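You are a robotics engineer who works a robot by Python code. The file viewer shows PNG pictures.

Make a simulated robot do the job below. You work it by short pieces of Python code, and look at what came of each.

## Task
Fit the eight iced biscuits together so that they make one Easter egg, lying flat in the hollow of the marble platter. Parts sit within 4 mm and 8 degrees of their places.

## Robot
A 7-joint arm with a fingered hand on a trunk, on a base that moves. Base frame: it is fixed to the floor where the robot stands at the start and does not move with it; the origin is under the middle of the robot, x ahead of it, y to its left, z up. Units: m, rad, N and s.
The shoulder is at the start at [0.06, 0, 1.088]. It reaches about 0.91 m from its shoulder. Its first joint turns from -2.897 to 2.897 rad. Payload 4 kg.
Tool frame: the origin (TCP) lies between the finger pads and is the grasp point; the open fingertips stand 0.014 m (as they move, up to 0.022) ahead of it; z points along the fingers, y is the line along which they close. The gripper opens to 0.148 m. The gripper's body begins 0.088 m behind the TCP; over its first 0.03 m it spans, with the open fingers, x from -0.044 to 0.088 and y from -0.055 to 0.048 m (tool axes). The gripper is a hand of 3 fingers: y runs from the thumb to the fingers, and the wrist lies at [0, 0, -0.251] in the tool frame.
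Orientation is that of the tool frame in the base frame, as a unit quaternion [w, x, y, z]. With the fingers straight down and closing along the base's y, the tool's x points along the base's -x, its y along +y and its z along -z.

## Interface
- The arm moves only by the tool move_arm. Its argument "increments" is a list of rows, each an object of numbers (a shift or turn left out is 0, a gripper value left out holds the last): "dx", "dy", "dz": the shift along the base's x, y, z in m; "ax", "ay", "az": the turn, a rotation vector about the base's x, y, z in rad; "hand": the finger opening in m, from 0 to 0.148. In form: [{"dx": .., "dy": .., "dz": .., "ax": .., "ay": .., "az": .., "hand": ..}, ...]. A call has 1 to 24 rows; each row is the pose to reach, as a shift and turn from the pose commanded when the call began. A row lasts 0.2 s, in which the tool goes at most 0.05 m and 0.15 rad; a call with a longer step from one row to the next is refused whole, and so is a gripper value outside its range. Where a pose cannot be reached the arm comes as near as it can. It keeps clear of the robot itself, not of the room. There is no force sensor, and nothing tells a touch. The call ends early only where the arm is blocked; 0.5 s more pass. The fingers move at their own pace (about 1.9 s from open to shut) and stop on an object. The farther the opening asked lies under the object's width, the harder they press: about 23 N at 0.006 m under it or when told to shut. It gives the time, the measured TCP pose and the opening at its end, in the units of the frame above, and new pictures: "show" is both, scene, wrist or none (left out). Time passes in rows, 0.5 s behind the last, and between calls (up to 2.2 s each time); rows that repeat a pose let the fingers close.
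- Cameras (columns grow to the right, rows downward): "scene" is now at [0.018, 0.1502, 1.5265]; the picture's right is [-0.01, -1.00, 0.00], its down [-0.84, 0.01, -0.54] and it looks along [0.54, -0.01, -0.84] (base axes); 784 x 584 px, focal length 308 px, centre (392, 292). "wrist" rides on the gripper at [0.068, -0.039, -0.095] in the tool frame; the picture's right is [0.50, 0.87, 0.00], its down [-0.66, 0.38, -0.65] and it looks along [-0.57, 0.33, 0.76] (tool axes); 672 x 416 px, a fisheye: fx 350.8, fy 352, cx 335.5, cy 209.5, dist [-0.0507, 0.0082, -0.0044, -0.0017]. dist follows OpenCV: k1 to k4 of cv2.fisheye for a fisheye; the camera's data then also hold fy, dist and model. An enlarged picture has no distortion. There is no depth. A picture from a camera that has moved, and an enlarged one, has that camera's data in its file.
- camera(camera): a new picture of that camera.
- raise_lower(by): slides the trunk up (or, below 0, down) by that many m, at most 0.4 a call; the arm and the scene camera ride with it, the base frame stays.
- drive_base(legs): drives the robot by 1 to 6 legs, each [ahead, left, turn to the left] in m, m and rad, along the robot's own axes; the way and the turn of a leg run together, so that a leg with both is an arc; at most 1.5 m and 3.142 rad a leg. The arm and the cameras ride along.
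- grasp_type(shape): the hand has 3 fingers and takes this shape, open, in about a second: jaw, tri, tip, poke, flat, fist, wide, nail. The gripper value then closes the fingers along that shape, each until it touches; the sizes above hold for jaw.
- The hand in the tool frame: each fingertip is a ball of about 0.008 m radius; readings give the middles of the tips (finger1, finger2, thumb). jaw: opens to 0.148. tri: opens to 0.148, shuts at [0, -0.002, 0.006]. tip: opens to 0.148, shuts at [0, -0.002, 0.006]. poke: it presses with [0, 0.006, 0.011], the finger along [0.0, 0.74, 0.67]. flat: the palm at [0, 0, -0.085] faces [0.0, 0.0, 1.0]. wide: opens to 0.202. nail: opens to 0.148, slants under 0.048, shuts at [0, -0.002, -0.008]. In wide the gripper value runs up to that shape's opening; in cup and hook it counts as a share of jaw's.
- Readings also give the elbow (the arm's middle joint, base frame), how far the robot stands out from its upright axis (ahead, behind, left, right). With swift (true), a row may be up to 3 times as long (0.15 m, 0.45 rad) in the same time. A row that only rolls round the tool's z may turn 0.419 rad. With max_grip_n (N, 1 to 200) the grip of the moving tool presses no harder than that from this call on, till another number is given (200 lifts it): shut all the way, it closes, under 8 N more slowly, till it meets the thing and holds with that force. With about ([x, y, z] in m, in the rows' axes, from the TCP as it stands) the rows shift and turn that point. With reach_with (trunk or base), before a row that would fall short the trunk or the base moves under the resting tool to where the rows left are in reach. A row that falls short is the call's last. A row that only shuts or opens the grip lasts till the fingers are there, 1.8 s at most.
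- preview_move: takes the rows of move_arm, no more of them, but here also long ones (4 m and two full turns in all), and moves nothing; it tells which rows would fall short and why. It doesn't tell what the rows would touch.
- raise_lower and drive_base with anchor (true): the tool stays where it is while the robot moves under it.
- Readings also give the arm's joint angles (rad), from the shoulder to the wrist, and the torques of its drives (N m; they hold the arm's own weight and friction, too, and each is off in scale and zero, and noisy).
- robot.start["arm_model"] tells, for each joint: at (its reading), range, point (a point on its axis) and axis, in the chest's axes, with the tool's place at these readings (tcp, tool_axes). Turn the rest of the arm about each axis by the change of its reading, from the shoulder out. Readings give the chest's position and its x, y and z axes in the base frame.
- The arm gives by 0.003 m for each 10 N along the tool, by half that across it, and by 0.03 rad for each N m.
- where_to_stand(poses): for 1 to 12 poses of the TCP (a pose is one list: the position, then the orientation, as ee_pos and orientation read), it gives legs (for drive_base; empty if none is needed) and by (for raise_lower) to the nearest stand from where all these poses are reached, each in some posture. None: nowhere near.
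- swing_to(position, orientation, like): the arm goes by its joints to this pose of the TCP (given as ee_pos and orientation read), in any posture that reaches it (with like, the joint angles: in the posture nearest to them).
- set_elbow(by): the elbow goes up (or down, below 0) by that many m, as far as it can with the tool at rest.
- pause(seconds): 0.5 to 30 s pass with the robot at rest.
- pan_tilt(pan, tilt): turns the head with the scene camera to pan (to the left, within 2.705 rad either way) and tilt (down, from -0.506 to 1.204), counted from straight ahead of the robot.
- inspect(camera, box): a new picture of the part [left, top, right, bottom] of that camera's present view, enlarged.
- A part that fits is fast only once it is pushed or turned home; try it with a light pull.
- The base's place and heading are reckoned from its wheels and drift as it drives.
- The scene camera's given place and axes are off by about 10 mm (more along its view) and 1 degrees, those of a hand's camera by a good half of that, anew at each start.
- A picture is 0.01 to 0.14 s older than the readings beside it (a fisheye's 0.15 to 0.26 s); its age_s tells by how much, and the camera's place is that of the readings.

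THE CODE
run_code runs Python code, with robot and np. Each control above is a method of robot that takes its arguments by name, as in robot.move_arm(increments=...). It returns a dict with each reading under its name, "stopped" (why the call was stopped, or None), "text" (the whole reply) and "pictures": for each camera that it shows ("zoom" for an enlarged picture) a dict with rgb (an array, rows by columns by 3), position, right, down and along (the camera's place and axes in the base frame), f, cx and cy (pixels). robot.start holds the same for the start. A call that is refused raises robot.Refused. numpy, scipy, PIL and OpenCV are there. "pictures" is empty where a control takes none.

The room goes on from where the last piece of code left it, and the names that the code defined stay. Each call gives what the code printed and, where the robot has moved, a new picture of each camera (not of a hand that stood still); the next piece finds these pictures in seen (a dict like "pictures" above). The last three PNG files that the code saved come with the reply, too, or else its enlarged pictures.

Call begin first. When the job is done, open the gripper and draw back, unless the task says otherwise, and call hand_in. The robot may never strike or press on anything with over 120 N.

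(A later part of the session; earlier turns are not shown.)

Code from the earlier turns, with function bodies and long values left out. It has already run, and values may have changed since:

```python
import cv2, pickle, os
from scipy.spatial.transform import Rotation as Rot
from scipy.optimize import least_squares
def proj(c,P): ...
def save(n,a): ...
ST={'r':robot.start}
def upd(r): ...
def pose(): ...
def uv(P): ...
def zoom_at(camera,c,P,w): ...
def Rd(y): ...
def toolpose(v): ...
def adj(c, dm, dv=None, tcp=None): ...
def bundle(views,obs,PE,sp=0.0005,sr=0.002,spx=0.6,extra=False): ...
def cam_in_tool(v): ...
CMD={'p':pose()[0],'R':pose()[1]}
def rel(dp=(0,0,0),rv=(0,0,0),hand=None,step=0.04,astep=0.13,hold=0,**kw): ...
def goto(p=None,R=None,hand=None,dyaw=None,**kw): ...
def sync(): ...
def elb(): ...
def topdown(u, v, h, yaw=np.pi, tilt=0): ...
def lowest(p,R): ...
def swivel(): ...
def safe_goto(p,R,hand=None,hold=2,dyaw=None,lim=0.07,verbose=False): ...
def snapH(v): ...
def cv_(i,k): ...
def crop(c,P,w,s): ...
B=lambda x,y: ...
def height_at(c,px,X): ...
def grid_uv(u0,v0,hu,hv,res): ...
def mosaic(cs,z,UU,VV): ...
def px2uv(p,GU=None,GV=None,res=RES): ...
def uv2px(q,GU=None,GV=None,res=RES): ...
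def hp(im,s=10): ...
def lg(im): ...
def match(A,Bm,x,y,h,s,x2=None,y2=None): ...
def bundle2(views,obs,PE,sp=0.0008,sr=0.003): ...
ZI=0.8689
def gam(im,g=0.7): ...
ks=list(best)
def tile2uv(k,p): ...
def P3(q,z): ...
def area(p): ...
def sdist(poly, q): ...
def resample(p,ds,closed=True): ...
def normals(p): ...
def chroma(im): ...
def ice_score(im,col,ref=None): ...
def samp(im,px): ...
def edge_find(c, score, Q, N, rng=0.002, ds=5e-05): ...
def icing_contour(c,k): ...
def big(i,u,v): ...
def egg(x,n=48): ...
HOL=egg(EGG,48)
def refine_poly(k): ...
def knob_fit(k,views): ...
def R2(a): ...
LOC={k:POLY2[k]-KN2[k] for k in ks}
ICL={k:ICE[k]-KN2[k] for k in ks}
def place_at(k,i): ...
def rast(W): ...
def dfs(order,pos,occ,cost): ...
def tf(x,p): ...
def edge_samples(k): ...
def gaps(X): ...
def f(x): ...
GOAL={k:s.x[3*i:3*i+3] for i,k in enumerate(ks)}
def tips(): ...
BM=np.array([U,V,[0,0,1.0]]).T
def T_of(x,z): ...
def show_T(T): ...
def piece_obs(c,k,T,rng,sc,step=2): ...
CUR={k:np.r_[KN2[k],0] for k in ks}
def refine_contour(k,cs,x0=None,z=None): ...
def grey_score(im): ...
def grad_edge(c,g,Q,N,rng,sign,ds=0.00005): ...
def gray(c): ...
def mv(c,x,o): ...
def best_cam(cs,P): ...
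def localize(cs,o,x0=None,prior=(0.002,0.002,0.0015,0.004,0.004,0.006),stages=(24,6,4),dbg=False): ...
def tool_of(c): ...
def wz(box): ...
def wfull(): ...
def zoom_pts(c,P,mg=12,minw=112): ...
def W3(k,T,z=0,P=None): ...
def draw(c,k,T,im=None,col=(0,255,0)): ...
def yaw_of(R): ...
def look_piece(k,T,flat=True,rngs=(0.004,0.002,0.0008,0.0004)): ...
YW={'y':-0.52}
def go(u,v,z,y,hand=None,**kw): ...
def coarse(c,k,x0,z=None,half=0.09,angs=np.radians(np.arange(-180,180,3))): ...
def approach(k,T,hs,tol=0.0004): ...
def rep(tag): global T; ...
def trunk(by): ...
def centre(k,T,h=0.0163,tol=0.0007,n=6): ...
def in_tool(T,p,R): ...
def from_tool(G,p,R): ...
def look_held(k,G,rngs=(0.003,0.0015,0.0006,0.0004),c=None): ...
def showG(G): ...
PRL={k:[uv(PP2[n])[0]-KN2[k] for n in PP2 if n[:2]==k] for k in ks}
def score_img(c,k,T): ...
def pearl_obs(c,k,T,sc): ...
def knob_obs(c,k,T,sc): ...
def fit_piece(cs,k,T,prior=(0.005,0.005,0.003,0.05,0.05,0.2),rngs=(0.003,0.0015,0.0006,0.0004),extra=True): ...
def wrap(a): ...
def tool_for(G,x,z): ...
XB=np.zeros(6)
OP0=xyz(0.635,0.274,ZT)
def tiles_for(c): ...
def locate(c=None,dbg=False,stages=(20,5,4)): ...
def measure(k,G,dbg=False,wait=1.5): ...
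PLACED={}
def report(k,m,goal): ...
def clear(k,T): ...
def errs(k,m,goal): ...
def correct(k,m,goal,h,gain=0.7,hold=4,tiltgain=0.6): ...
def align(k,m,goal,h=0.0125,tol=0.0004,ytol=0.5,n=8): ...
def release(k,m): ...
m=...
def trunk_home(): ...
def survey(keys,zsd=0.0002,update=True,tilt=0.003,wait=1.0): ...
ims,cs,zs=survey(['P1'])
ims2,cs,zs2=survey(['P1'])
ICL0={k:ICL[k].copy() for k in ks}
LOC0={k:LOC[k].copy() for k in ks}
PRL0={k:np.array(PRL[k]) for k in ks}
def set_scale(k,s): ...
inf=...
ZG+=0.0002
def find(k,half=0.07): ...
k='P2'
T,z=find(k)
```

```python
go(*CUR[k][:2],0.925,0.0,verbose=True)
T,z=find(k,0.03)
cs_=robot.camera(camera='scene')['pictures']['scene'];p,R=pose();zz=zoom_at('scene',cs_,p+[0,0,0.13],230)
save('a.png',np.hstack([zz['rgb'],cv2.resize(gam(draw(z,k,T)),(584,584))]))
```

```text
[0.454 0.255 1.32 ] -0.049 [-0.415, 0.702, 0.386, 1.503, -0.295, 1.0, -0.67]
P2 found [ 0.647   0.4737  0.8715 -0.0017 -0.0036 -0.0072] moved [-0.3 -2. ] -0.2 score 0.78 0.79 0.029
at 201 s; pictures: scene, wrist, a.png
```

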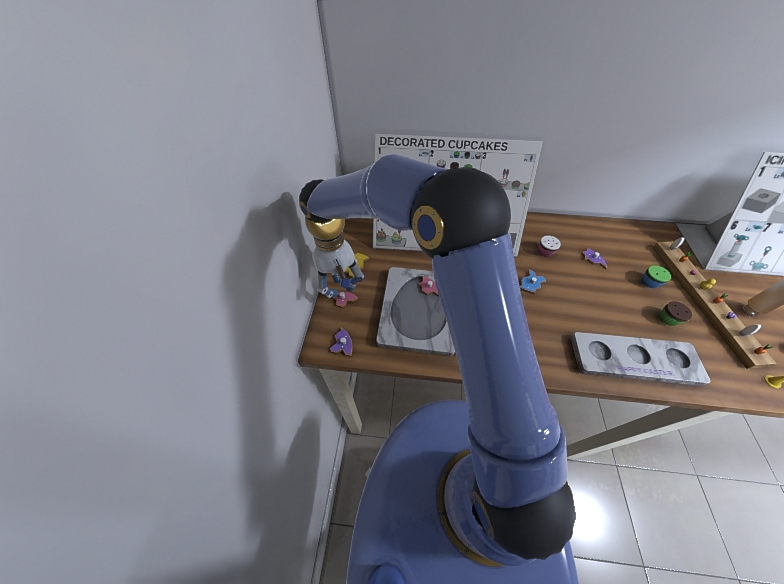

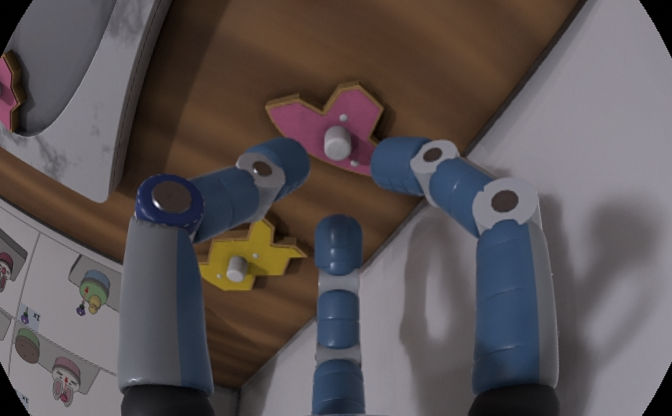

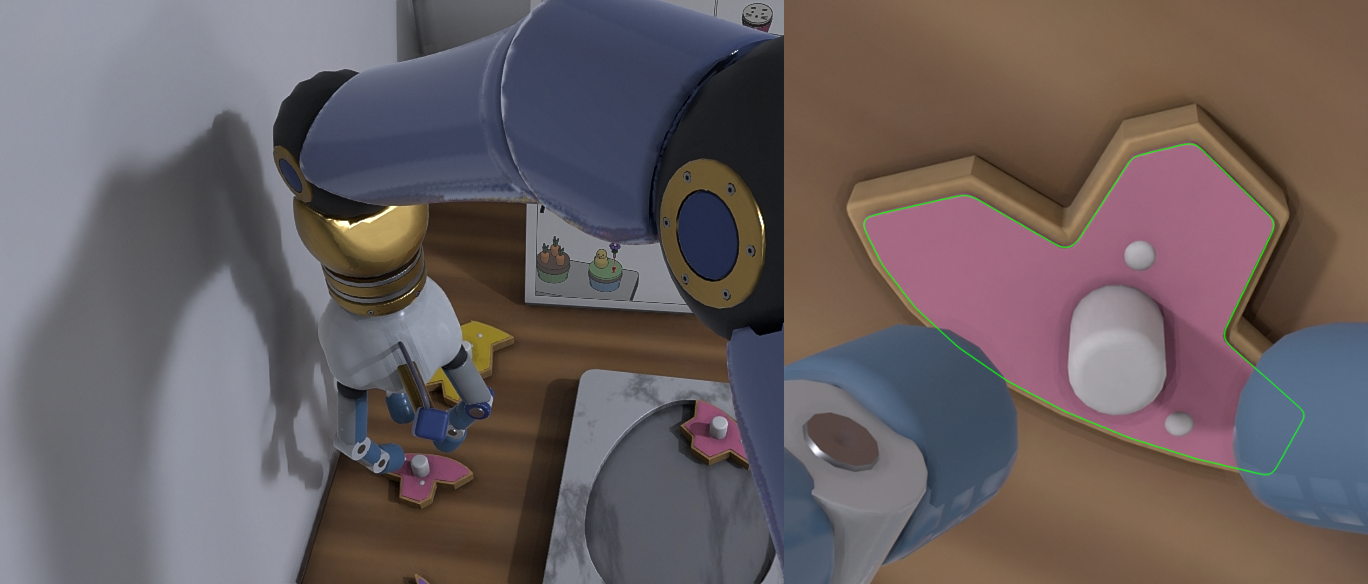

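```python
def pick(k,T,force=6,h=0.0163):
    T,inf,z,p,R=look_piece(k,T,rngs=(0.003,0.0015,0.0006,0.0004));d=T[1]+[0,0,0.027]-p
    assert inf['frac']>0.2 and inf['rms']<0.12 and np.linalg.norm(d[:2])<0.008
    rel(d,step=0.008,hold=5)
    T,z,p,R=centre(k,T,h=h);d=T[1]+[0,0,h]-p
    assert np.linalg.norm(d[:2])<0.0015 and abs(d[2])<0.001
    G=in_tool(T,p,R);print('before',showG(G));PRE[k]=(z,T,G)
    rel(hand=0.0,max_grip_n=force);upd(robot.pause(seconds=1));print(tips())
    G,T,inf,z=look_held(k,G);print('shut  ',showG(G),inf)
    assert 0.008<ST['r']['grip_width']<0.015
    rel((0,0,0.05),step=0.008,hold=2);upd(robot.pause(seconds=0.5))
    G,T,inf,z=look_held(k,G);print('lifted',showG(G),inf,tips())
    return G,T,z
PRE={}
G,T,z=pick(k,T)
save('a.png',gam(draw(z,k,T)))
```

```text
need [ -0.83  -3.31 -10.17] n 120 0.036
  need [-0.26 -0.81 -0.77] n 108 0.042
  need [-0.37  0.6  -0.44] n 96 0.038
  need [-0.55 -0.39  0.14] n 99 0.041
before G t=[ 0.52 -0.34 16.17] tilt=[ 0.41 -0.43] yaw=179.6
c=(0.1,1.6) r=12.0 z=[5.4 5.  4.1] w=10.6
shut   G t=[ 0.43  0.85 15.01] tilt=[ 0.65 -0.87] yaw=179.6 {'n': 89, 'pearls': 0, 'frac': 0.51, 'rms': 0.021, 'sd': array([0.06, 0.02, 0.09, 1.59, 2.29, 0.81]), 'knob': (8, -0.19), 'pres': None}
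lifted G t=[ 0.47  0.85 14.95] tilt=[ 0.65 -0.84] yaw=179.5 {'n': 89, 'pearls': 0, 'frac': 0.51, 'rms': 0.021, 'sd': array([0.06, 0.02, 0.09, 1.58, 2.27, 0.81]), 'knob': (10, -0.13), 'pres': None} c=(0.1,1.6) r=12.0 z=[5.4 5.  4.1] w=10.6
at 212 s; pictures: scene, wrist, a.png
```

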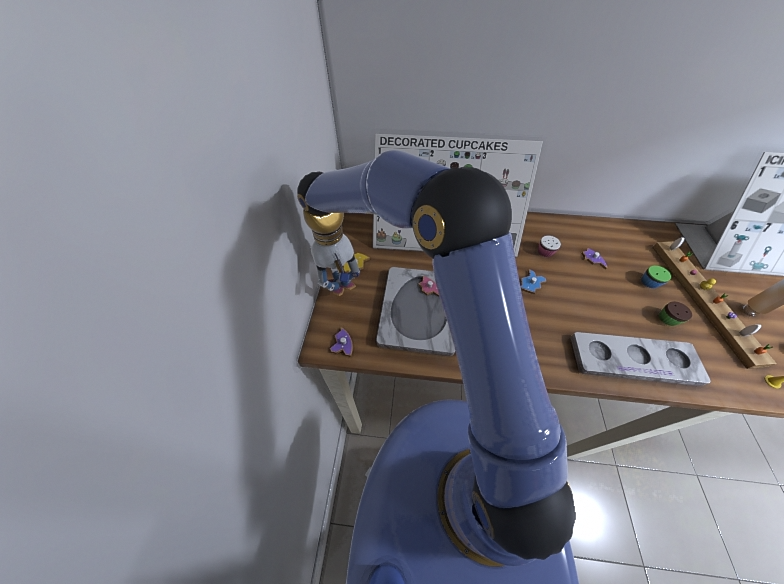

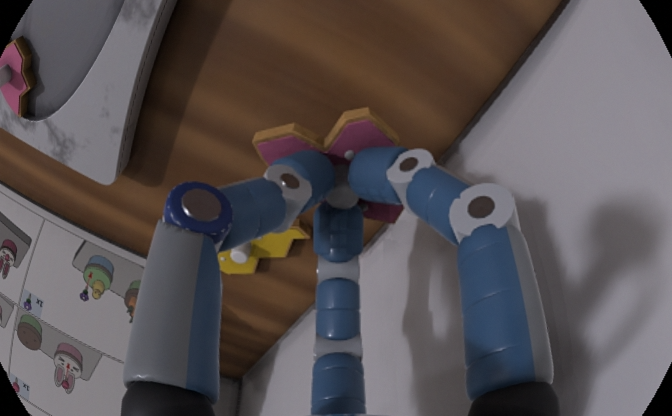

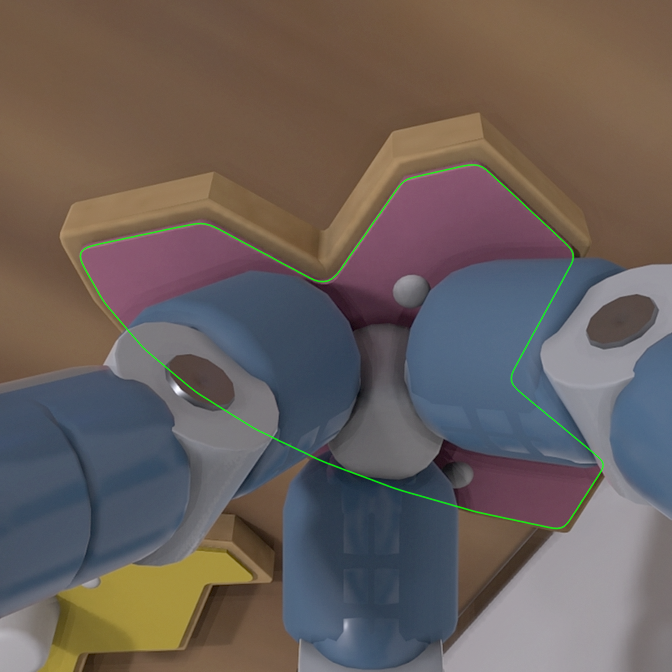

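```python
ES={j:edge_samples(j) for j in ks}
NB={'P1':['P2','B2'],'P2':['P1','B1','B2'],'B1':['P2','B2','Y2'],'B2':['P1','P2','B1','Y1','Y2'],'Y1':['B2','Y2','V1'],'Y2':['B1','B2','Y1','V1','V2'],'V1':['Y1','Y2','V2'],'V2':['Y2','V1']}
def best_goal(k,tau=0.0003,rimb=0.0002):
    free=[j for j in ks if j not in PLACED or j==k]
    def f(x):
        X=dict(PLACED);X.update({j:x[3*i:3*i+3] for i,j in enumerate(free)});W={j:tf(X[j],LOC[j]) for j in ks};out=[]
        for j in free:
            q=tf(X[j],np.vstack([ES[j][0],LOC[j]]));out.append(-sdist(HOL,q)+rimb)
            for n in NB[j]:
                out.append(sdist(W[n],q))
                if n not in free: out.append(sdist(W[j],tf(X[n],np.vstack([ES[n][0],LOC[n]]))))
        return np.exp(-(np.concatenate(out)-0.001)/tau/2)
    s=least_squares(f,np.concatenate([GOAL[j] for j in free]),x_scale=[.001,.001,.03]*len(free),max_nfev=40)
    X={j:s.x[3*i:3*i+3] for i,j in enumerate(free)}
    print('goal',k,((X[k]-GOAL[k])*[1000,1000,57.3]).round(2),clear(k,T_of(X[k],ZG))[0],'min gap of all %.2f'%((0.001-2*tau*np.log(s.fun.max()))*1000))
    return X[k]
def carry(k,G,goal,via=None):
    p,R=tool_for(G,goal,ZG);B=Rot.from_rotvec(XB[3:]).inv();p=OP0+B.apply(p-XB[:3]-OP0);R=B*R
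    dy=wrap(goal[2]-XB[5]-show_T(from_tool(G,CMD['p'],CMD['R']))[3]);yg=YW['y']+dy;print('yaw',YW['y'],'->',yg)
    go(*uv(CMD['p'])[0],0.955,YW['y'],hold=0)
    if via is not None: go(*via,0.955,YW['y'],hold=0)
    go(*uv(p)[0],0.955,yg);go(*uv(p)[0],0.925,yg);print(elb(),ST['r']['joint angles'])
    m=measure(k,G);report(k,m,goal);return m
goal=best_goal(k)
m=carry(k,G,goal,via=(0.65,0.40))
m,ok=align(k,m,goal,n=8);print(ok)
save('a.png',gam(draw(m['z'],k,m['T'])))
```

```text
goal P2 [0.08 0.87 0.49] {'rim': 0.68, 'P1': 0.95, '(B1)': 0.66, '(B2)': 1.68} min gap of all 0.68
yaw 0.0 -> 0.8002318313844867
[0.464 0.147 1.344] [0.072, 0.623, 0.534, 1.695, -0.391, 0.929, -1.735]
P2 err [-1.15  1.24] yaw -0.20 tilt [-0.4 -0.7] h 23.87 clear {'rim': 0.28, 'P1': 0.95, '(B1)': -0.93, '(B2)': 1.38} 23.68 24.35 | G t=[ 0.49  0.9  14.87] tilt=[ 0.79 -0.66] yaw=179.4 n 79 0 0.023 [674, 271, 0] [0.03, 0.06, nan]
P2 err [0.34 1.66] yaw -0.18 tilt [-0.3 -0.6] h 11.80 clear {'rim': -0.78, 'P1': 2.32, '(B1)': 0.05, '(B2)': 2.87} 11.63 12.25 | G t=[ 0.5   0.91 14.86] tilt=[ 0.74 -0.66] yaw=179.4 n 84 0 0.023 [616, 254, 0] [0.03, 0.06, nan]
P2 err [-0.48  0.25] yaw -0.32 tilt [-0.2  0.7] h 11.32 clear {'rim': 0.82, 'P1': 0.7, '(B1)': 0.19, '(B2)': 1.4} 11.06 11.95 | G t=[ 0.64  0.83 15.03] tilt=[-0.34  0.2 ] yaw=179.6 n 78 0 0.024 [632, 257, 0] [0.03, 0.06, nan]
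P2 err [-0.39  0.32] yaw 0.32 tilt [-0.2  0.7] h 13.04 clear {'rim': 0.77, 'P1': 0.98, '(B1)': 0.06, '(B2)': 1.54} 12.8 13.64 | G t=[ 0.67  0.84 15.  ] tilt=[-0.3   0.18] yaw=179.4 n 79 0 0.024 [632, 261, 0] [0.03, 0.06, nan]
P2 err [-0.19 -0.58] yaw 0.33 tilt [-0.2  0.7] h 12.75 clear {'rim': 1.0, 'P1': 0.48, '(B1)': 0.72, '(B2)': 1.21} 12.51 13.36 | G t=[ 0.67  0.83 15.  ] tilt=[-0.33  0.17] yaw=179.4 n 79 0 0.024 [660, 264, 12] [0.03, 0.06, 0.32]
P2 err [0.74 1.02] yaw 0.70 tilt [-0.7 -1.1] h 12.33 clear {'rim': -0.63, 'P1': 1.54, '(B1)': 0.51, '(B2)': 2.89} 11.88 12.94 | G t=[ 0.68  1.03 15.11] tilt=[ 1.32 -0.7 ] yaw=178.5 n 85 0 0.023 [652, 256, 0] [0.03, 0.06, nan]
P2 err [-0.39 -0.32] yaw -0.96 tilt [ 0.2 -0.1] h 12.41 clear {'rim': 0.99, 'P1': 0.18, '(B1)': 0.34, '(B2)': 1.1} 12.48 12.71 | G t=[ 0.61  0.87 15.31] tilt=[ 0.66 -0.56] yaw=179.3 n 83 0 0.023 [656, 261, 0] [0.03, 0.06, nan]
P2 err [-0.38  0.35] yaw 0.90 tilt [-0.3  0.2] h 12.96 clear {'rim': 0.62, 'P1': 1.16, '(B1)': -0.08, '(B2)': 1.59} 12.95 13.4 | G t=[ 0.72  1.01 15.11] tilt=[ 0.73 -0.02] yaw=178.5 n 79 0 0.025 [648, 265, 0] [0.03, 0.06, nan]
P2 err [-0.19  0.33] yaw -0.63 tilt [-0.1  0.6] h 12.29 clear {'rim': 0.48, 'P1': 0.89, '(B1)': 0.26, '(B2)': 1.68} 12.1 12.84 | G t=[ 0.67  0.89 15.29] tilt=[0.39 0.17] yaw=179.1 n 80 0 0.024 [660, 259, 0] [0.03, 0.05, nan]
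False
at 239 s; pictures: scene, wrist, a.png
```

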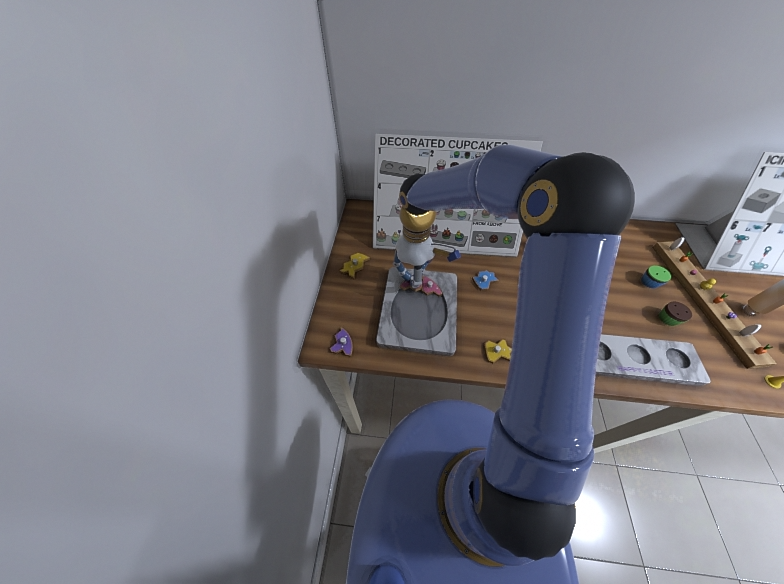

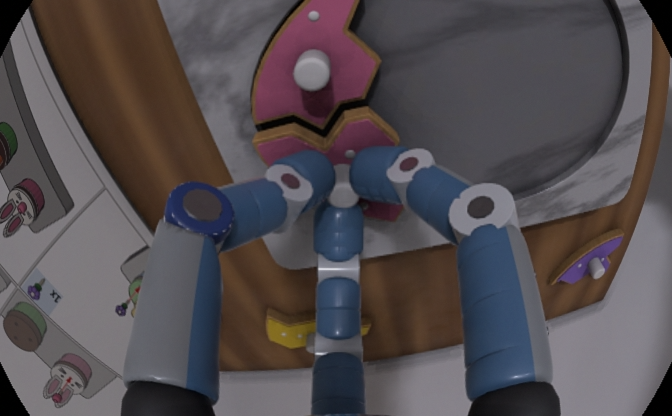

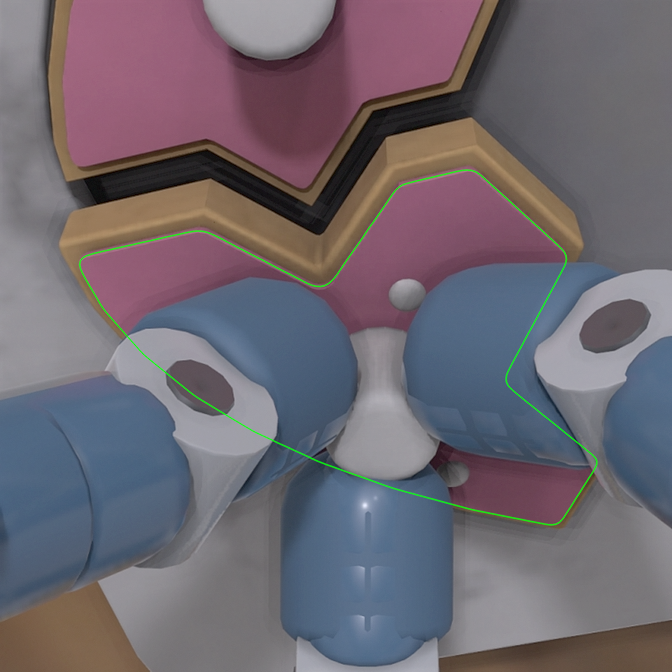

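```python
def lower(k,m,goal):
    e,ey,tl,hh=errs(k,m,goal)
    trunk(-(hh-0.004));m=measure(k,m['G'],wait=1);report(k,m,goal)
    e,ey,tl,hh=errs(k,m,goal)
    if np.linalg.norm(e)<0.0012 and np.linalg.norm(tl)<0.04 and hh<0.0062:
        for i in range(3):
            trunk(-max(hh,0.001));m=measure(k,m['G'],wait=1);report(k,m,goal)
            e,ey,tl,hh=errs(k,m,goal)
            if hh<0.0008 or np.linalg.norm(tl)>0.04: break
    return m
m=lower(k,m,goal)
save('a.png',gam(draw(m['z'],k,m['T'])))
```

```text
P2 err [-0.11  0.45] yaw -0.29 tilt [0.2 0.2] h 4.51 clear {'rim': 0.45, 'P1': 1.12, '(B1)': 0.38, '(B2)': 1.82} 4.62 4.86 | G t=[ 0.75  0.97 15.13] tilt=[ 0.45 -0.32] yaw=178.8 n 83 0 0.023 [594, 249, 0] [0.03, 0.06, nan]
P2 err [-0.25  0.34] yaw 0.08 tilt [-0.1 -0.3] h 0.40 clear {'rim': 0.68, 'P1': 1.03, '(B1)': 0.23, '(B2)': 1.66} 0.46 0.71 | G t=[ 0.83  1.01 14.88] tilt=[ 0.96 -0.49] yaw=178.4 n 84 0 0.022 [628, 247, 0] [0.03, 0.06, nan]
at 243 s; pictures: scene, wrist, a.png
```

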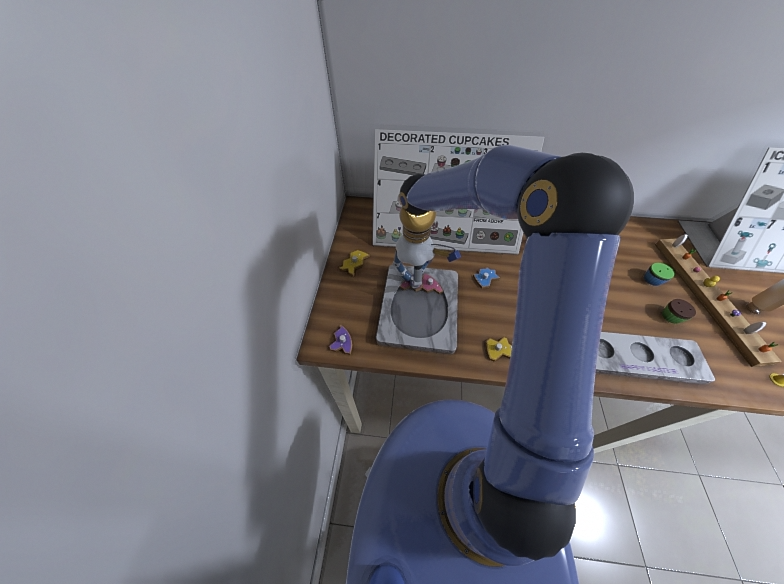

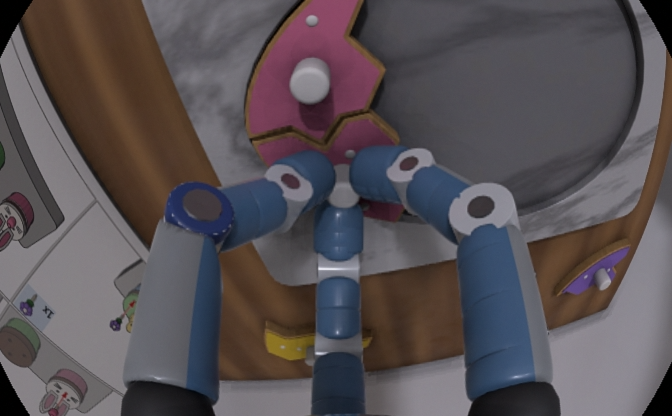

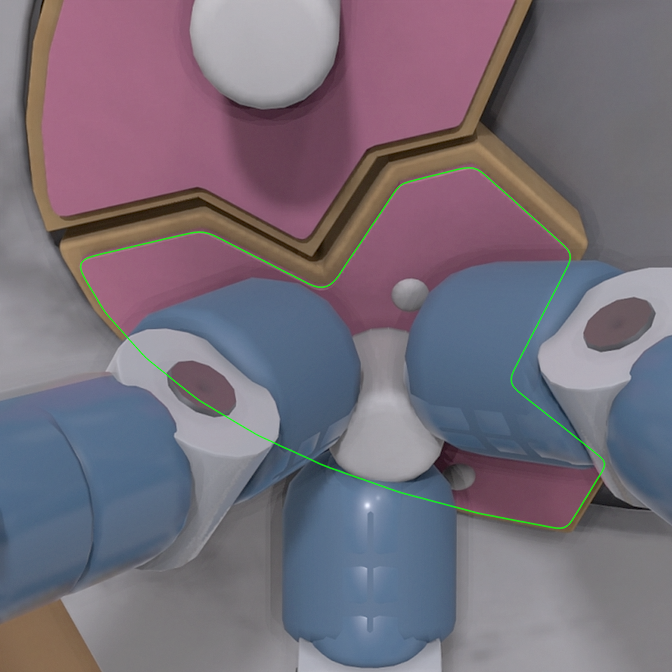

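```python
rel(BM@np.array([0.0009,-0.0004,0]),hold=4);m=measure(k,m['G']);report(k,m,goal)
def letgo(k,m,goal,keys=None,soft=True):
    if soft:
        rel(hand=0.0,max_grip_n=2);upd(robot.pause(seconds=0.6))
    rel(hand=0.024,hold=1);upd(robot.pause(seconds=0.5));print(tips())
    PLACED[k]=show_T(m['T'])[[0,1,3]];PLACED[k][2]=GOAL[k][2]+wrap(PLACED[k][2]-GOAL[k][2]);print('expected',((PLACED[k]-GOAL[k])*[1000,1000,57.3]).round(2))
    trunk_home();rel((0,0,0.05),step=0.02,hold=1);rel(hand=0.028)
    ims,cs,zs=survey(keys or list(PLACED))
    for j in PLACED: PLACED[j][2]=GOAL[j][2]+wrap(PLACED[j][2]-GOAL[j][2])
    return ims
e,ey,tl,hh=errs(k,m,goal)
if np.linalg.norm(e)<0.0012 and hh<0.001:
    ims=letgo(k,m,goal);save('a.png',np.hstack(ims))
else: save('a.png',gam(draw(m['z'],k,m['T'])))
```

```text
P2 err [0.11 0.05] yaw 0.11 tilt [-0.1 -0.2] h 0.26 clear {'rim': 0.53, 'P1': 1.09, '(B1)': 0.69, '(B2)': 1.8} 0.35 0.57 | G t=[ 0.79  1.36 14.92] tilt=[ 0.91 -0.47] yaw=178.4 n 82 0 0.021 [614, 252, 0] [0.03, 0.06, nan]
c=(0.6,0.4) r=20.0 z=[6.4 4.5 5.9] w=25.1
expected [0.18 0.89 0.59]
loc [544, 243, 0] [0.03, 0.09, nan] [0.08, nan]
P1 err [0.58 0.74] yaw -0.33 h 0.03 tilt [ 0.1 -0.1] {'rim': 0.23, '(B2)': 0.96, 'P2': 1.11} frac 0.86 1 0.038 [0.02 0.01 0.08 0.54]
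P2 err [0.25 0.88] yaw 0.58 h 0.38 tilt [-0.2 -0.4] {'rim': 0.44, 'P1': 1.18, '(B1)': 0.76, '(B2)': 1.89} frac 0.92 2 0.036 [0.02 0.03 0.08 0.8 ]
at 252 s; pictures: scene, wrist, a.png
```

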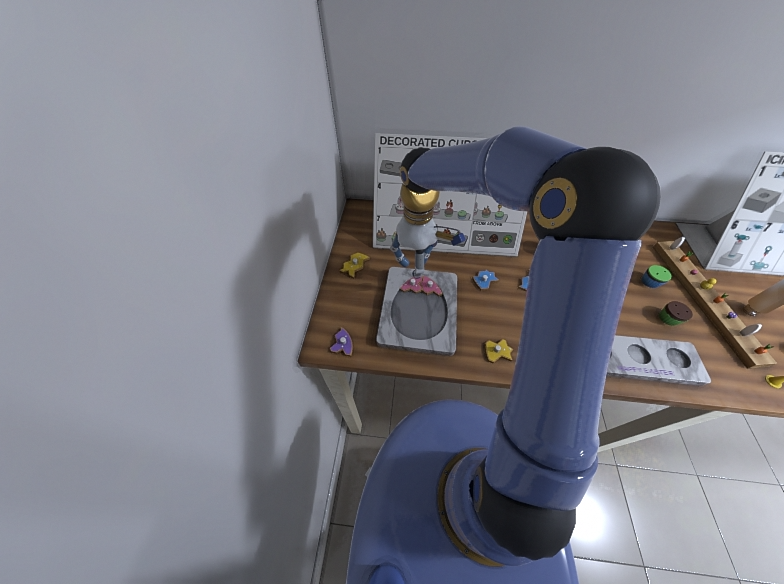

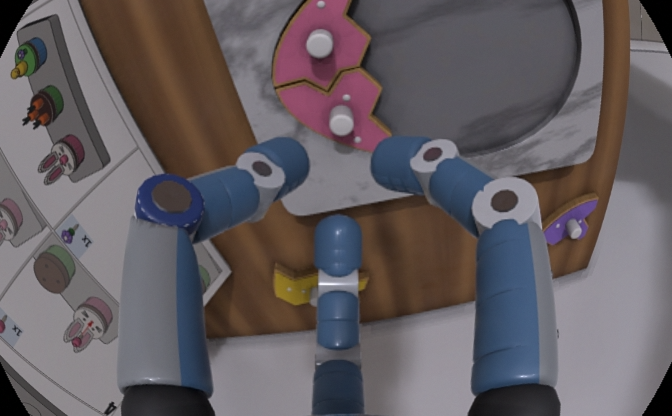

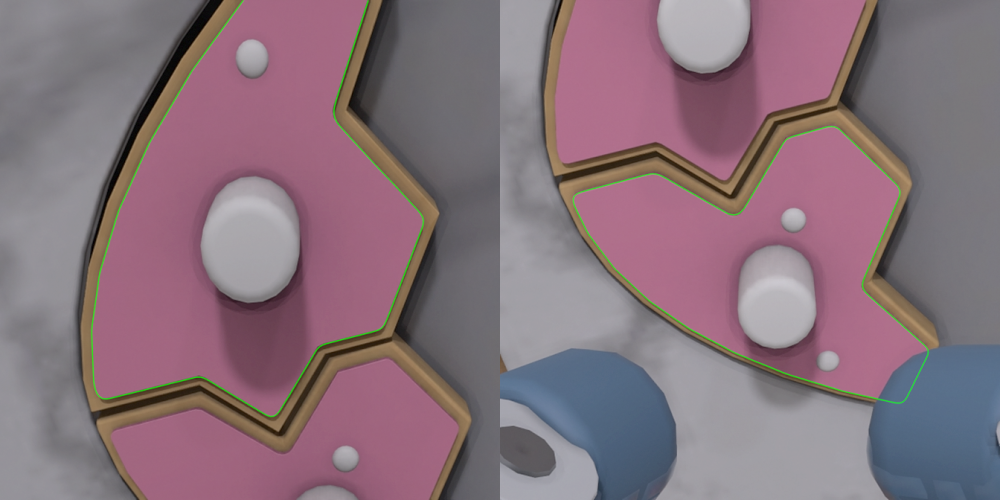

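```python
def correct(k,m,goal,h,gain=0.6,hold=4,tiltgain=0.6):
    e,ey,tl,hh=errs(k,m,goal)
    rv=np.array([0,0,-ey])*(1 if abs(ey)>0.02 else 0.55 if abs(ey)>0.006 else 0)
    if np.linalg.norm(tl)>0.022: rv=rv+BM@np.array([tl[1],-tl[0],0])*tiltgain
    b=m['T'][1]+m['T'][0]@[0,0,-0.0089];arm=b-m['p']
    g=gain if np.linalg.norm(e)<0.002 else 0.85
    dp=BM@np.r_[-e*g,(h-hh)*(1 if abs(h-hh)>0.0013 else 0)]-(Rot.from_rotvec(rv).apply(arm)-arm)
    B=Rot.from_rotvec(XB[3:]).inv();rel(B.apply(dp),B.apply(rv),step=0.008,astep=0.03,hold=hold)
def minclear(k,T): return min(v for a,v in clear(k,T)[0].items() if a[0]!='(')
def align(k,m,goal,h=0.0125,tol=0.0007,need=None,n=8):
    need=min(0.55,minclear(k,T_of(goal,ZG))-0.3) if need is None else need
    for i in range(n+1):
        e,ey,tl,hh=errs(k,m,goal)
        if np.linalg.norm(e)<tol and minclear(k,m['T'])>=need and abs(np.degrees(ey))<1.0 and abs(hh-h)<0.002 and np.linalg.norm(tl)<0.03: return m,True
        if i==n: break
        correct(k,m,goal,h);m=measure(k,m['G']);report(k,m,goal)
        assert m['inf']['n']>25 and m['inf']['rms']<0.12
    return m,False
def hover(k,y,via=None):
    if via is not None: go(*via,0.97,y,hold=0)
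    go(*CUR[k][:2],0.96,y);upd(robot.pause(seconds=0.5));T,z=find(k)
    go(*CUR[k][:2],0.925,y);upd(robot.pause(seconds=0.5));T,z=find(k,0.06);print(elb(),ST['r']['joint angles']);return T,z
k='B1'
T,z=hover(k,-0.5)
G,T,z2=pick(k,T)
save('a.png',np.hstack([cv2.resize(gam(draw(PRE[k][0],k,PRE[k][1])),(560,560)),cv2.resize(gam(draw(z2,k,T)),(560,560))]))
```

```text
B1 found [ 0.7482  0.1055  0.8684  0.0016 -0.0015 -0.0006] moved [ 0.1 -0.1] 0.1 score 0.81 0.93 0.014
B1 found [ 0.7482  0.1054  0.8678  0.0008 -0.0008 -0.0011] moved [ 0.  -0.1] -0.0 score 0.62 0.73 0.014
[0.464 0.101 1.337] [0.229, 0.632, 0.22, 1.59, -0.162, 0.939, -1.011]
  need [-0.82  2.21 -9.5 ] n 115 0.023
  need [ 0.14  0.18 -0.4 ] n 99 0.051
before G t=[-0.01  0.27 16.7 ] tilt=[ 0.06 -0.22] yaw=151.3
c=(-0.9,1.4) r=12.1 z=[5.4 5.2 6.5] w=8.8
shut   G t=[-0.9   0.85 16.22] tilt=[0.77 0.14] yaw=151.5 {'n': 68, 'pearls': 0, 'frac': 0.37, 'rms': 0.058, 'sd': array([0.09, 0.03, 0.15, 2.61, 3.33, 0.86]), 'knob': (2, -0.43), 'pres': None}
lifted G t=[-1.02  0.87 16.37] tilt=[1.13 0.2 ] yaw=151.5 {'n': 68, 'pearls': 0, 'frac': 0.37, 'rms': 0.057, 'sd': array([0.09, 0.03, 0.15, 2.58, 3.32, 0.85]), 'knob': (5, -0.24), 'pres': None} c=(-0.9,1.4) r=12.1 z=[5.4 5.2 6.5] w=8.8
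at 265 s; pictures: scene, wrist, a.png
```

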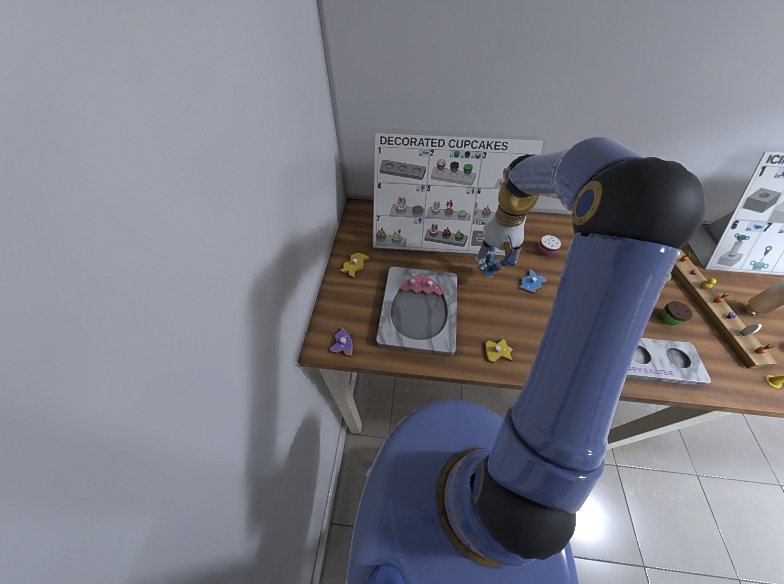

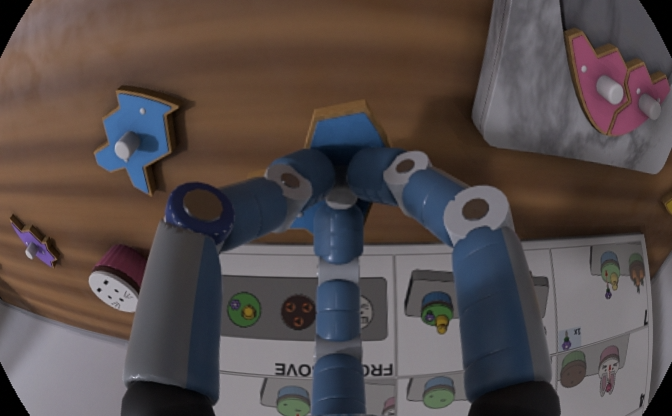

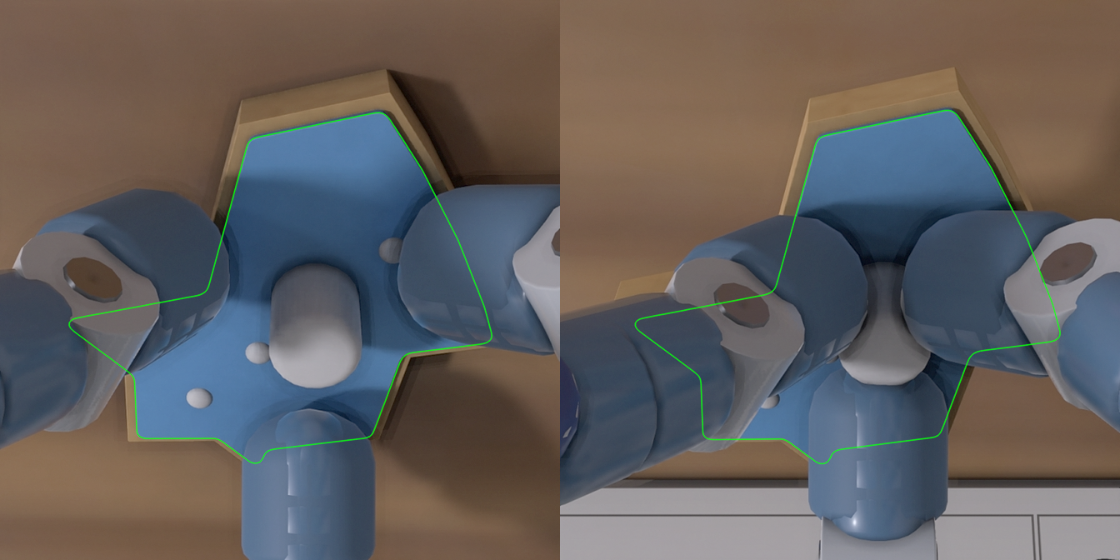

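```python
goal=best_goal(k)
m=carry(k,G,goal)
m,ok=align(k,m,goal,n=8);print(ok)
if ok: m=lower(k,m,goal)
save('a.png',gam(draw(m['z'],k,m['T'])))
```

```text
goal B1 [-0.2   0.49  0.44] {'rim': 0.74, '(B2)': 1.45, 'P2': 1.29, '(Y2)': 0.66} min gap of all 0.68
yaw -0.5 -> -1.290720413231401
[0.417 0.2   1.371] [-0.286, 0.482, 0.126, 1.848, -0.077, 0.826, 0.185]
B1 err [-0.92 -0.1 ] yaw -0.19 tilt [-0.   0.3] h 19.49 clear {'rim': 1.27, '(B2)': 0.75, 'P2': 2.04, '(Y2)': -0.03} 19.52 19.95 | G t=[-1.2   1.15 16.62] tilt=[ 0.29 -0.43] yaw=151.7 n 68 0 0.057 [462, 104, 66] [0.03, 0.05, 0.04]
B1 err [-0.51  0.29] yaw 0.18 tilt [-0.3  0.8] h 12.87 clear {'rim': 0.63, '(B2)': 1.49, 'P2': 1.53, '(Y2)': 0.04} 12.62 13.64 | G t=[-1.11  1.29 16.51] tilt=[ 0.78 -0.57] yaw=151.3 n 68 0 0.055 [462, 102, 63] [0.03, 0.06, 0.03]
True
B1 err [-0.52  0.48] yaw -0.07 tilt [-0.2  0.7] h 4.41 clear {'rim': 0.54, '(B2)': 1.5, 'P2': 1.47, '(Y2)': -0.01} 4.19 5.15 | G t=[-1.13  1.35 16.48] tilt=[ 0.74 -0.54] yaw=151.6 n 66 0 0.028 [466, 98, 60] [0.03, 0.09, 0.03]
B1 err [-0.85  0.12] yaw 0.78 tilt [0.2 0.6] h -0.31 clear {'rim': 0.74, '(B2)': 1.23, 'P2': 1.61, '(Y2)': -0.33} -0.37 0.35 | G t=[-1.09  1.09 16.55] tilt=[ 0.53 -0.18] yaw=150.7 n 68 0 0.039 [456, 97, 59] [0.03, 0.09, 0.02]
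at 277 s; pictures: scene, wrist, a.png
```

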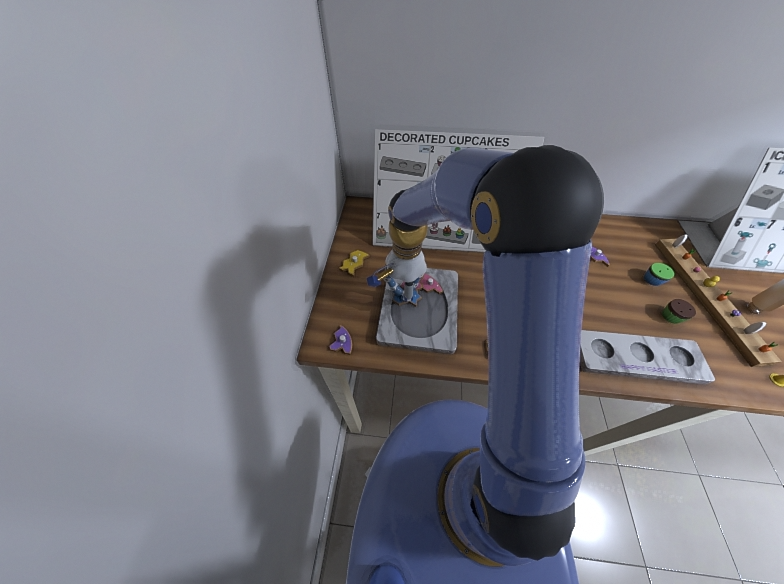

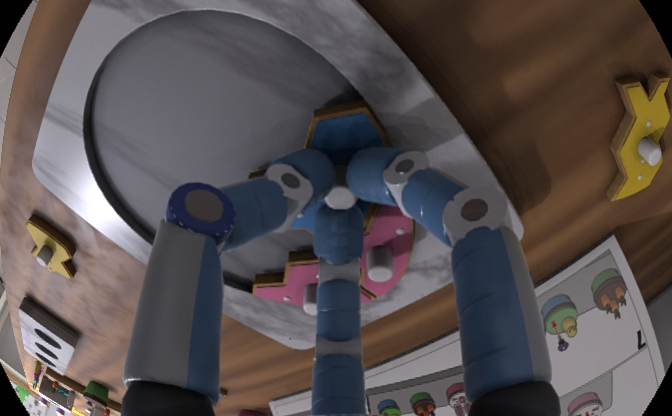

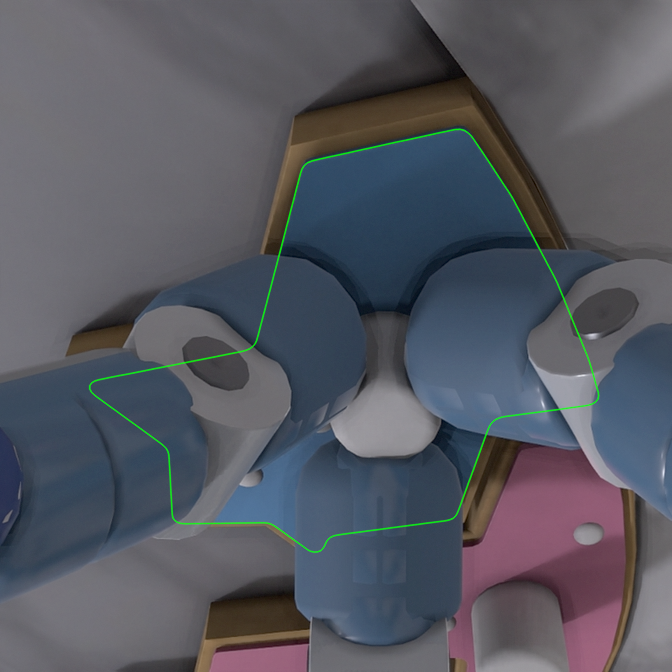

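```python
def snug(k,m,tgt,tol=0.0005,n=4):
    for i in range(n+1):
        e,ey,tl,hh=errs(k,m,tgt)
        if np.linalg.norm(e)<tol and abs(np.degrees(ey))<1.0: return m,True
        if i==n or np.linalg.norm(e)>0.003: break
        B=Rot.from_rotvec(XB[3:]).inv()
        rel(B.apply(BM@np.r_[-e*0.8,0]),(0,0,-ey*0.6 if abs(ey)>0.008 else 0),hold=4);m=measure(k,m['G']);report(k,m,tgt)
    return m,False
tgt=goal+[0.0006,-0.0002,-0.004]
m,ok=snug(k,m,tgt);print(ok)
e,ey,tl,hh=errs(k,m,tgt)
if np.linalg.norm(e)<0.0008 and hh<0.001:
    ims=letgo(k,m,goal);save('a.png',np.hstack(ims))
else: save('a.png',gam(draw(m['z'],k,m['T'])))
```

```text
B1 err [-0.28 -0.46] yaw 0.07 tilt [0.1 0.4] h -0.36 clear {'rim': 1.25, '(B2)': 0.87, 'P2': 0.72, '(Y2)': 1.07} -0.33 0.12 | G t=[-1.09  1.11 16.47] tilt=[ 0.34 -0.33] yaw=151.2 n 68 0 0.05 [462, 100, 58] [0.03, 0.09, 0.03]
B1 err [-0.36 -0.43] yaw 0.69 tilt [0.1 0.4] h -0.46 clear {'rim': 1.07, '(B2)': 0.62, 'P2': 0.75, '(Y2)': 0.77} -0.42 0.03 | G t=[-1.04  0.96 16.53] tilt=[ 0.34 -0.31] yaw=150.5 n 67 0 0.026 [468, 99, 59] [0.03, 0.1, 0.03]
B1 err [-0.17 -0.48] yaw -0.12 tilt [-0.   1.1] h 0.40 clear {'rim': 1.28, '(B2)': 0.86, 'P2': 0.52, '(Y2)': 1.22} 0.04 1.42 | G t=[-1.12  1.07 16.36] tilt=[ 1.08 -0.28] yaw=150.9 n 68 0 0.052 [460, 100, 59] [0.04, 0.09, 0.03]
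B1 err [0.43 0.34] yaw -0.34 tilt [0.3 1.1] h 0.00 clear {'rim': 0.36, '(B2)': 1.06, 'P2': 0.37, '(Y2)': 1.37} -0.29 1.05 | G t=[-1.24  0.91 16.29] tilt=[1.   0.06] yaw=151.1 n 67 0 0.04 [460, 96, 59] [0.03, 0.1, 0.02]
False
c=(0.3,-0.2) r=20.2 z=[5.8 6.4 5. ] w=22.8
expected [ 0.88  0.8  -0.13]
loc [464, 102, 59] [0.05, 0.03, 0.08] [-0.0, -0.06]
P1 err [0.65 0.86] yaw -0.37 h 0.17 tilt [0.  0.1] {'rim': 0.15, '(B2)': 0.94, 'P2': 1.01} frac 0.56 1 0.053 [0.03 0.08 0.1  1.16]
P2 err [0.17 1.29] yaw 0.37 h 0.56 tilt [0.  0.2] {'rim': 0.41, 'P1': 1.16, 'B1': 0.21, '(B2)': 1.96} frac 0.76 1 0.047 [0.04 0.08 0.12 0.54]
B1 err [0.85 0.81] yaw -0.10 h -0.08 tilt [0.  0.2] {'rim': 0.2, '(B2)': 1.15, 'P2': 0.23, '(Y2)': 1.32} frac 0.88 3 0.025 [0.02 0.03 0.08 0.54]
at 294 s; pictures: scene, wrist, a.png
```

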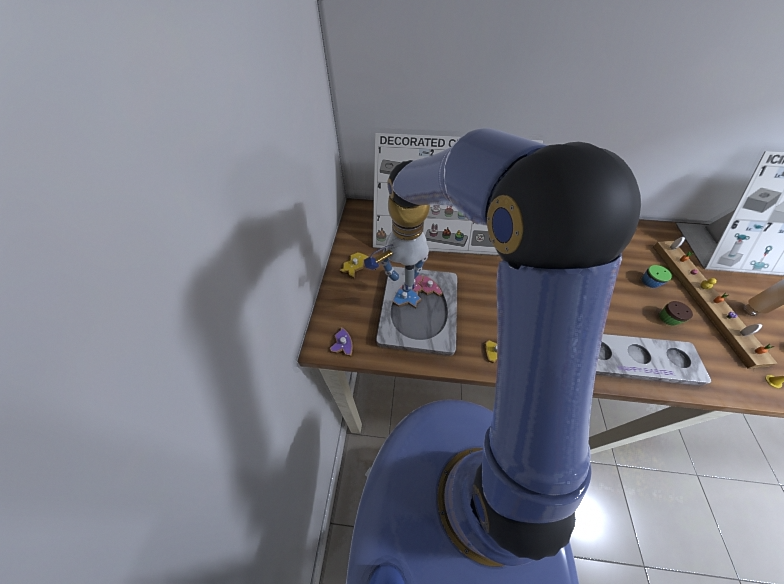

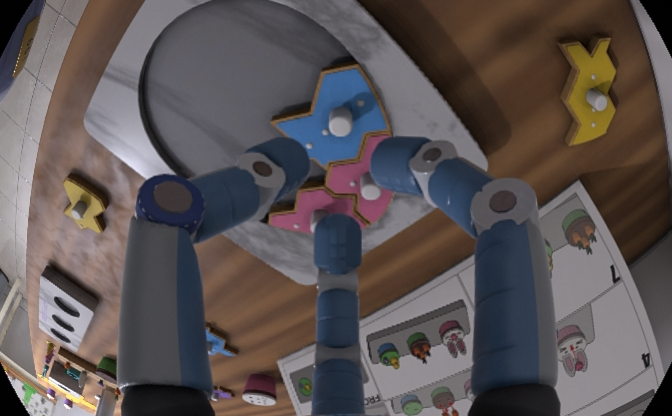

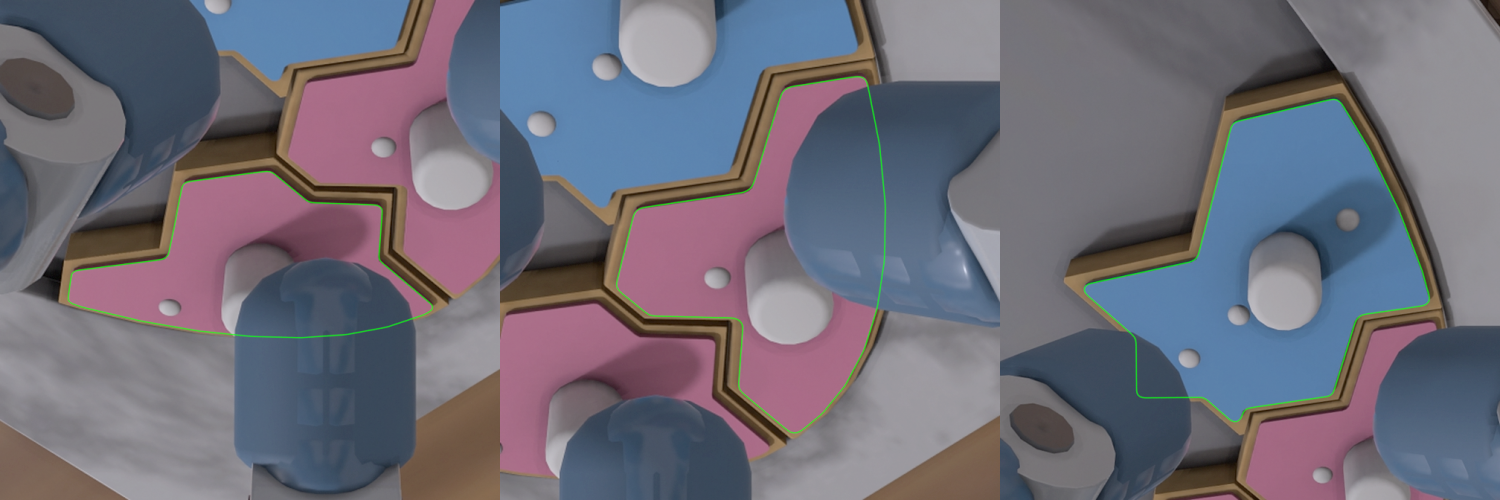

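```python
set_scale('P2',1.001);PLACED['P2']=GOAL['P2']+[0.00025,0.0011,0.008]
k='B2'
T,z=hover(k,-0.9,via=(0.70,0.1))
G,T,z2=pick(k,T)
save('a.png',np.hstack([cv2.resize(gam(draw(PRE[k][0],k,PRE[k][1])),(560,560)),cv2.resize(gam(draw(z2,k,T)),(560,560))]))
```

```text
B2 found [ 0.756  -0.0247  0.8682  0.0008  0.0035  0.0005] moved [-0.8 -0.2] 0.0 score 0.82 0.94 0.017
B2 found [ 0.7567 -0.0247  0.8699  0.0018  0.0011  0.0024] moved [0.8 0. ] 0.1 score 0.78 0.79 0.017
[0.478 0.058 1.317] [0.367, 0.719, 0.065, 1.414, -0.052, 1.018, -0.941]
  need [  0.31  -0.15 -10.53] n 136 0.024
  need [ 0.9  -0.05  0.25] n 136 0.032
  need [0.88 0.01 0.44] n 135 0.03
  need [-0.85 -0.26 -0.35] n 134 0.032
  need [-0.85 -0.26 -0.32] n 134 0.032
  need [ 0.04 -0.11  0.03] n 134 0.03
before G t=[-0.15  0.03 16.27] tilt=[ 0.15 -0.27] yaw=128.0
c=(1.0,-0.9) r=12.3 z=[5.4 6.4 5.6] w=8.9
shut   G t=[ 0.67 -0.72 15.54] tilt=[0.35 0.19] yaw=128.8 {'n': 103, 'pearls': 1, 'frac': 0.48, 'rms': 0.034, 'sd': array([0.04, 0.03, 0.09, 1.19, 1.89, 0.52]), 'knob': (3, -0.22), 'pres': None}
lifted G t=[ 0.7  -0.69 15.46] tilt=[0.38 0.1 ] yaw=128.7 {'n': 103, 'pearls': 1, 'frac': 0.48, 'rms': 0.036, 'sd': array([0.04, 0.03, 0.09, 1.19, 1.88, 0.52]), 'knob': (10, -0.1), 'pres': None} c=(1.0,-0.9) r=12.3 z=[5.4 6.4 5.6] w=8.9
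at 313 s; pictures: scene, wrist, a.png
```

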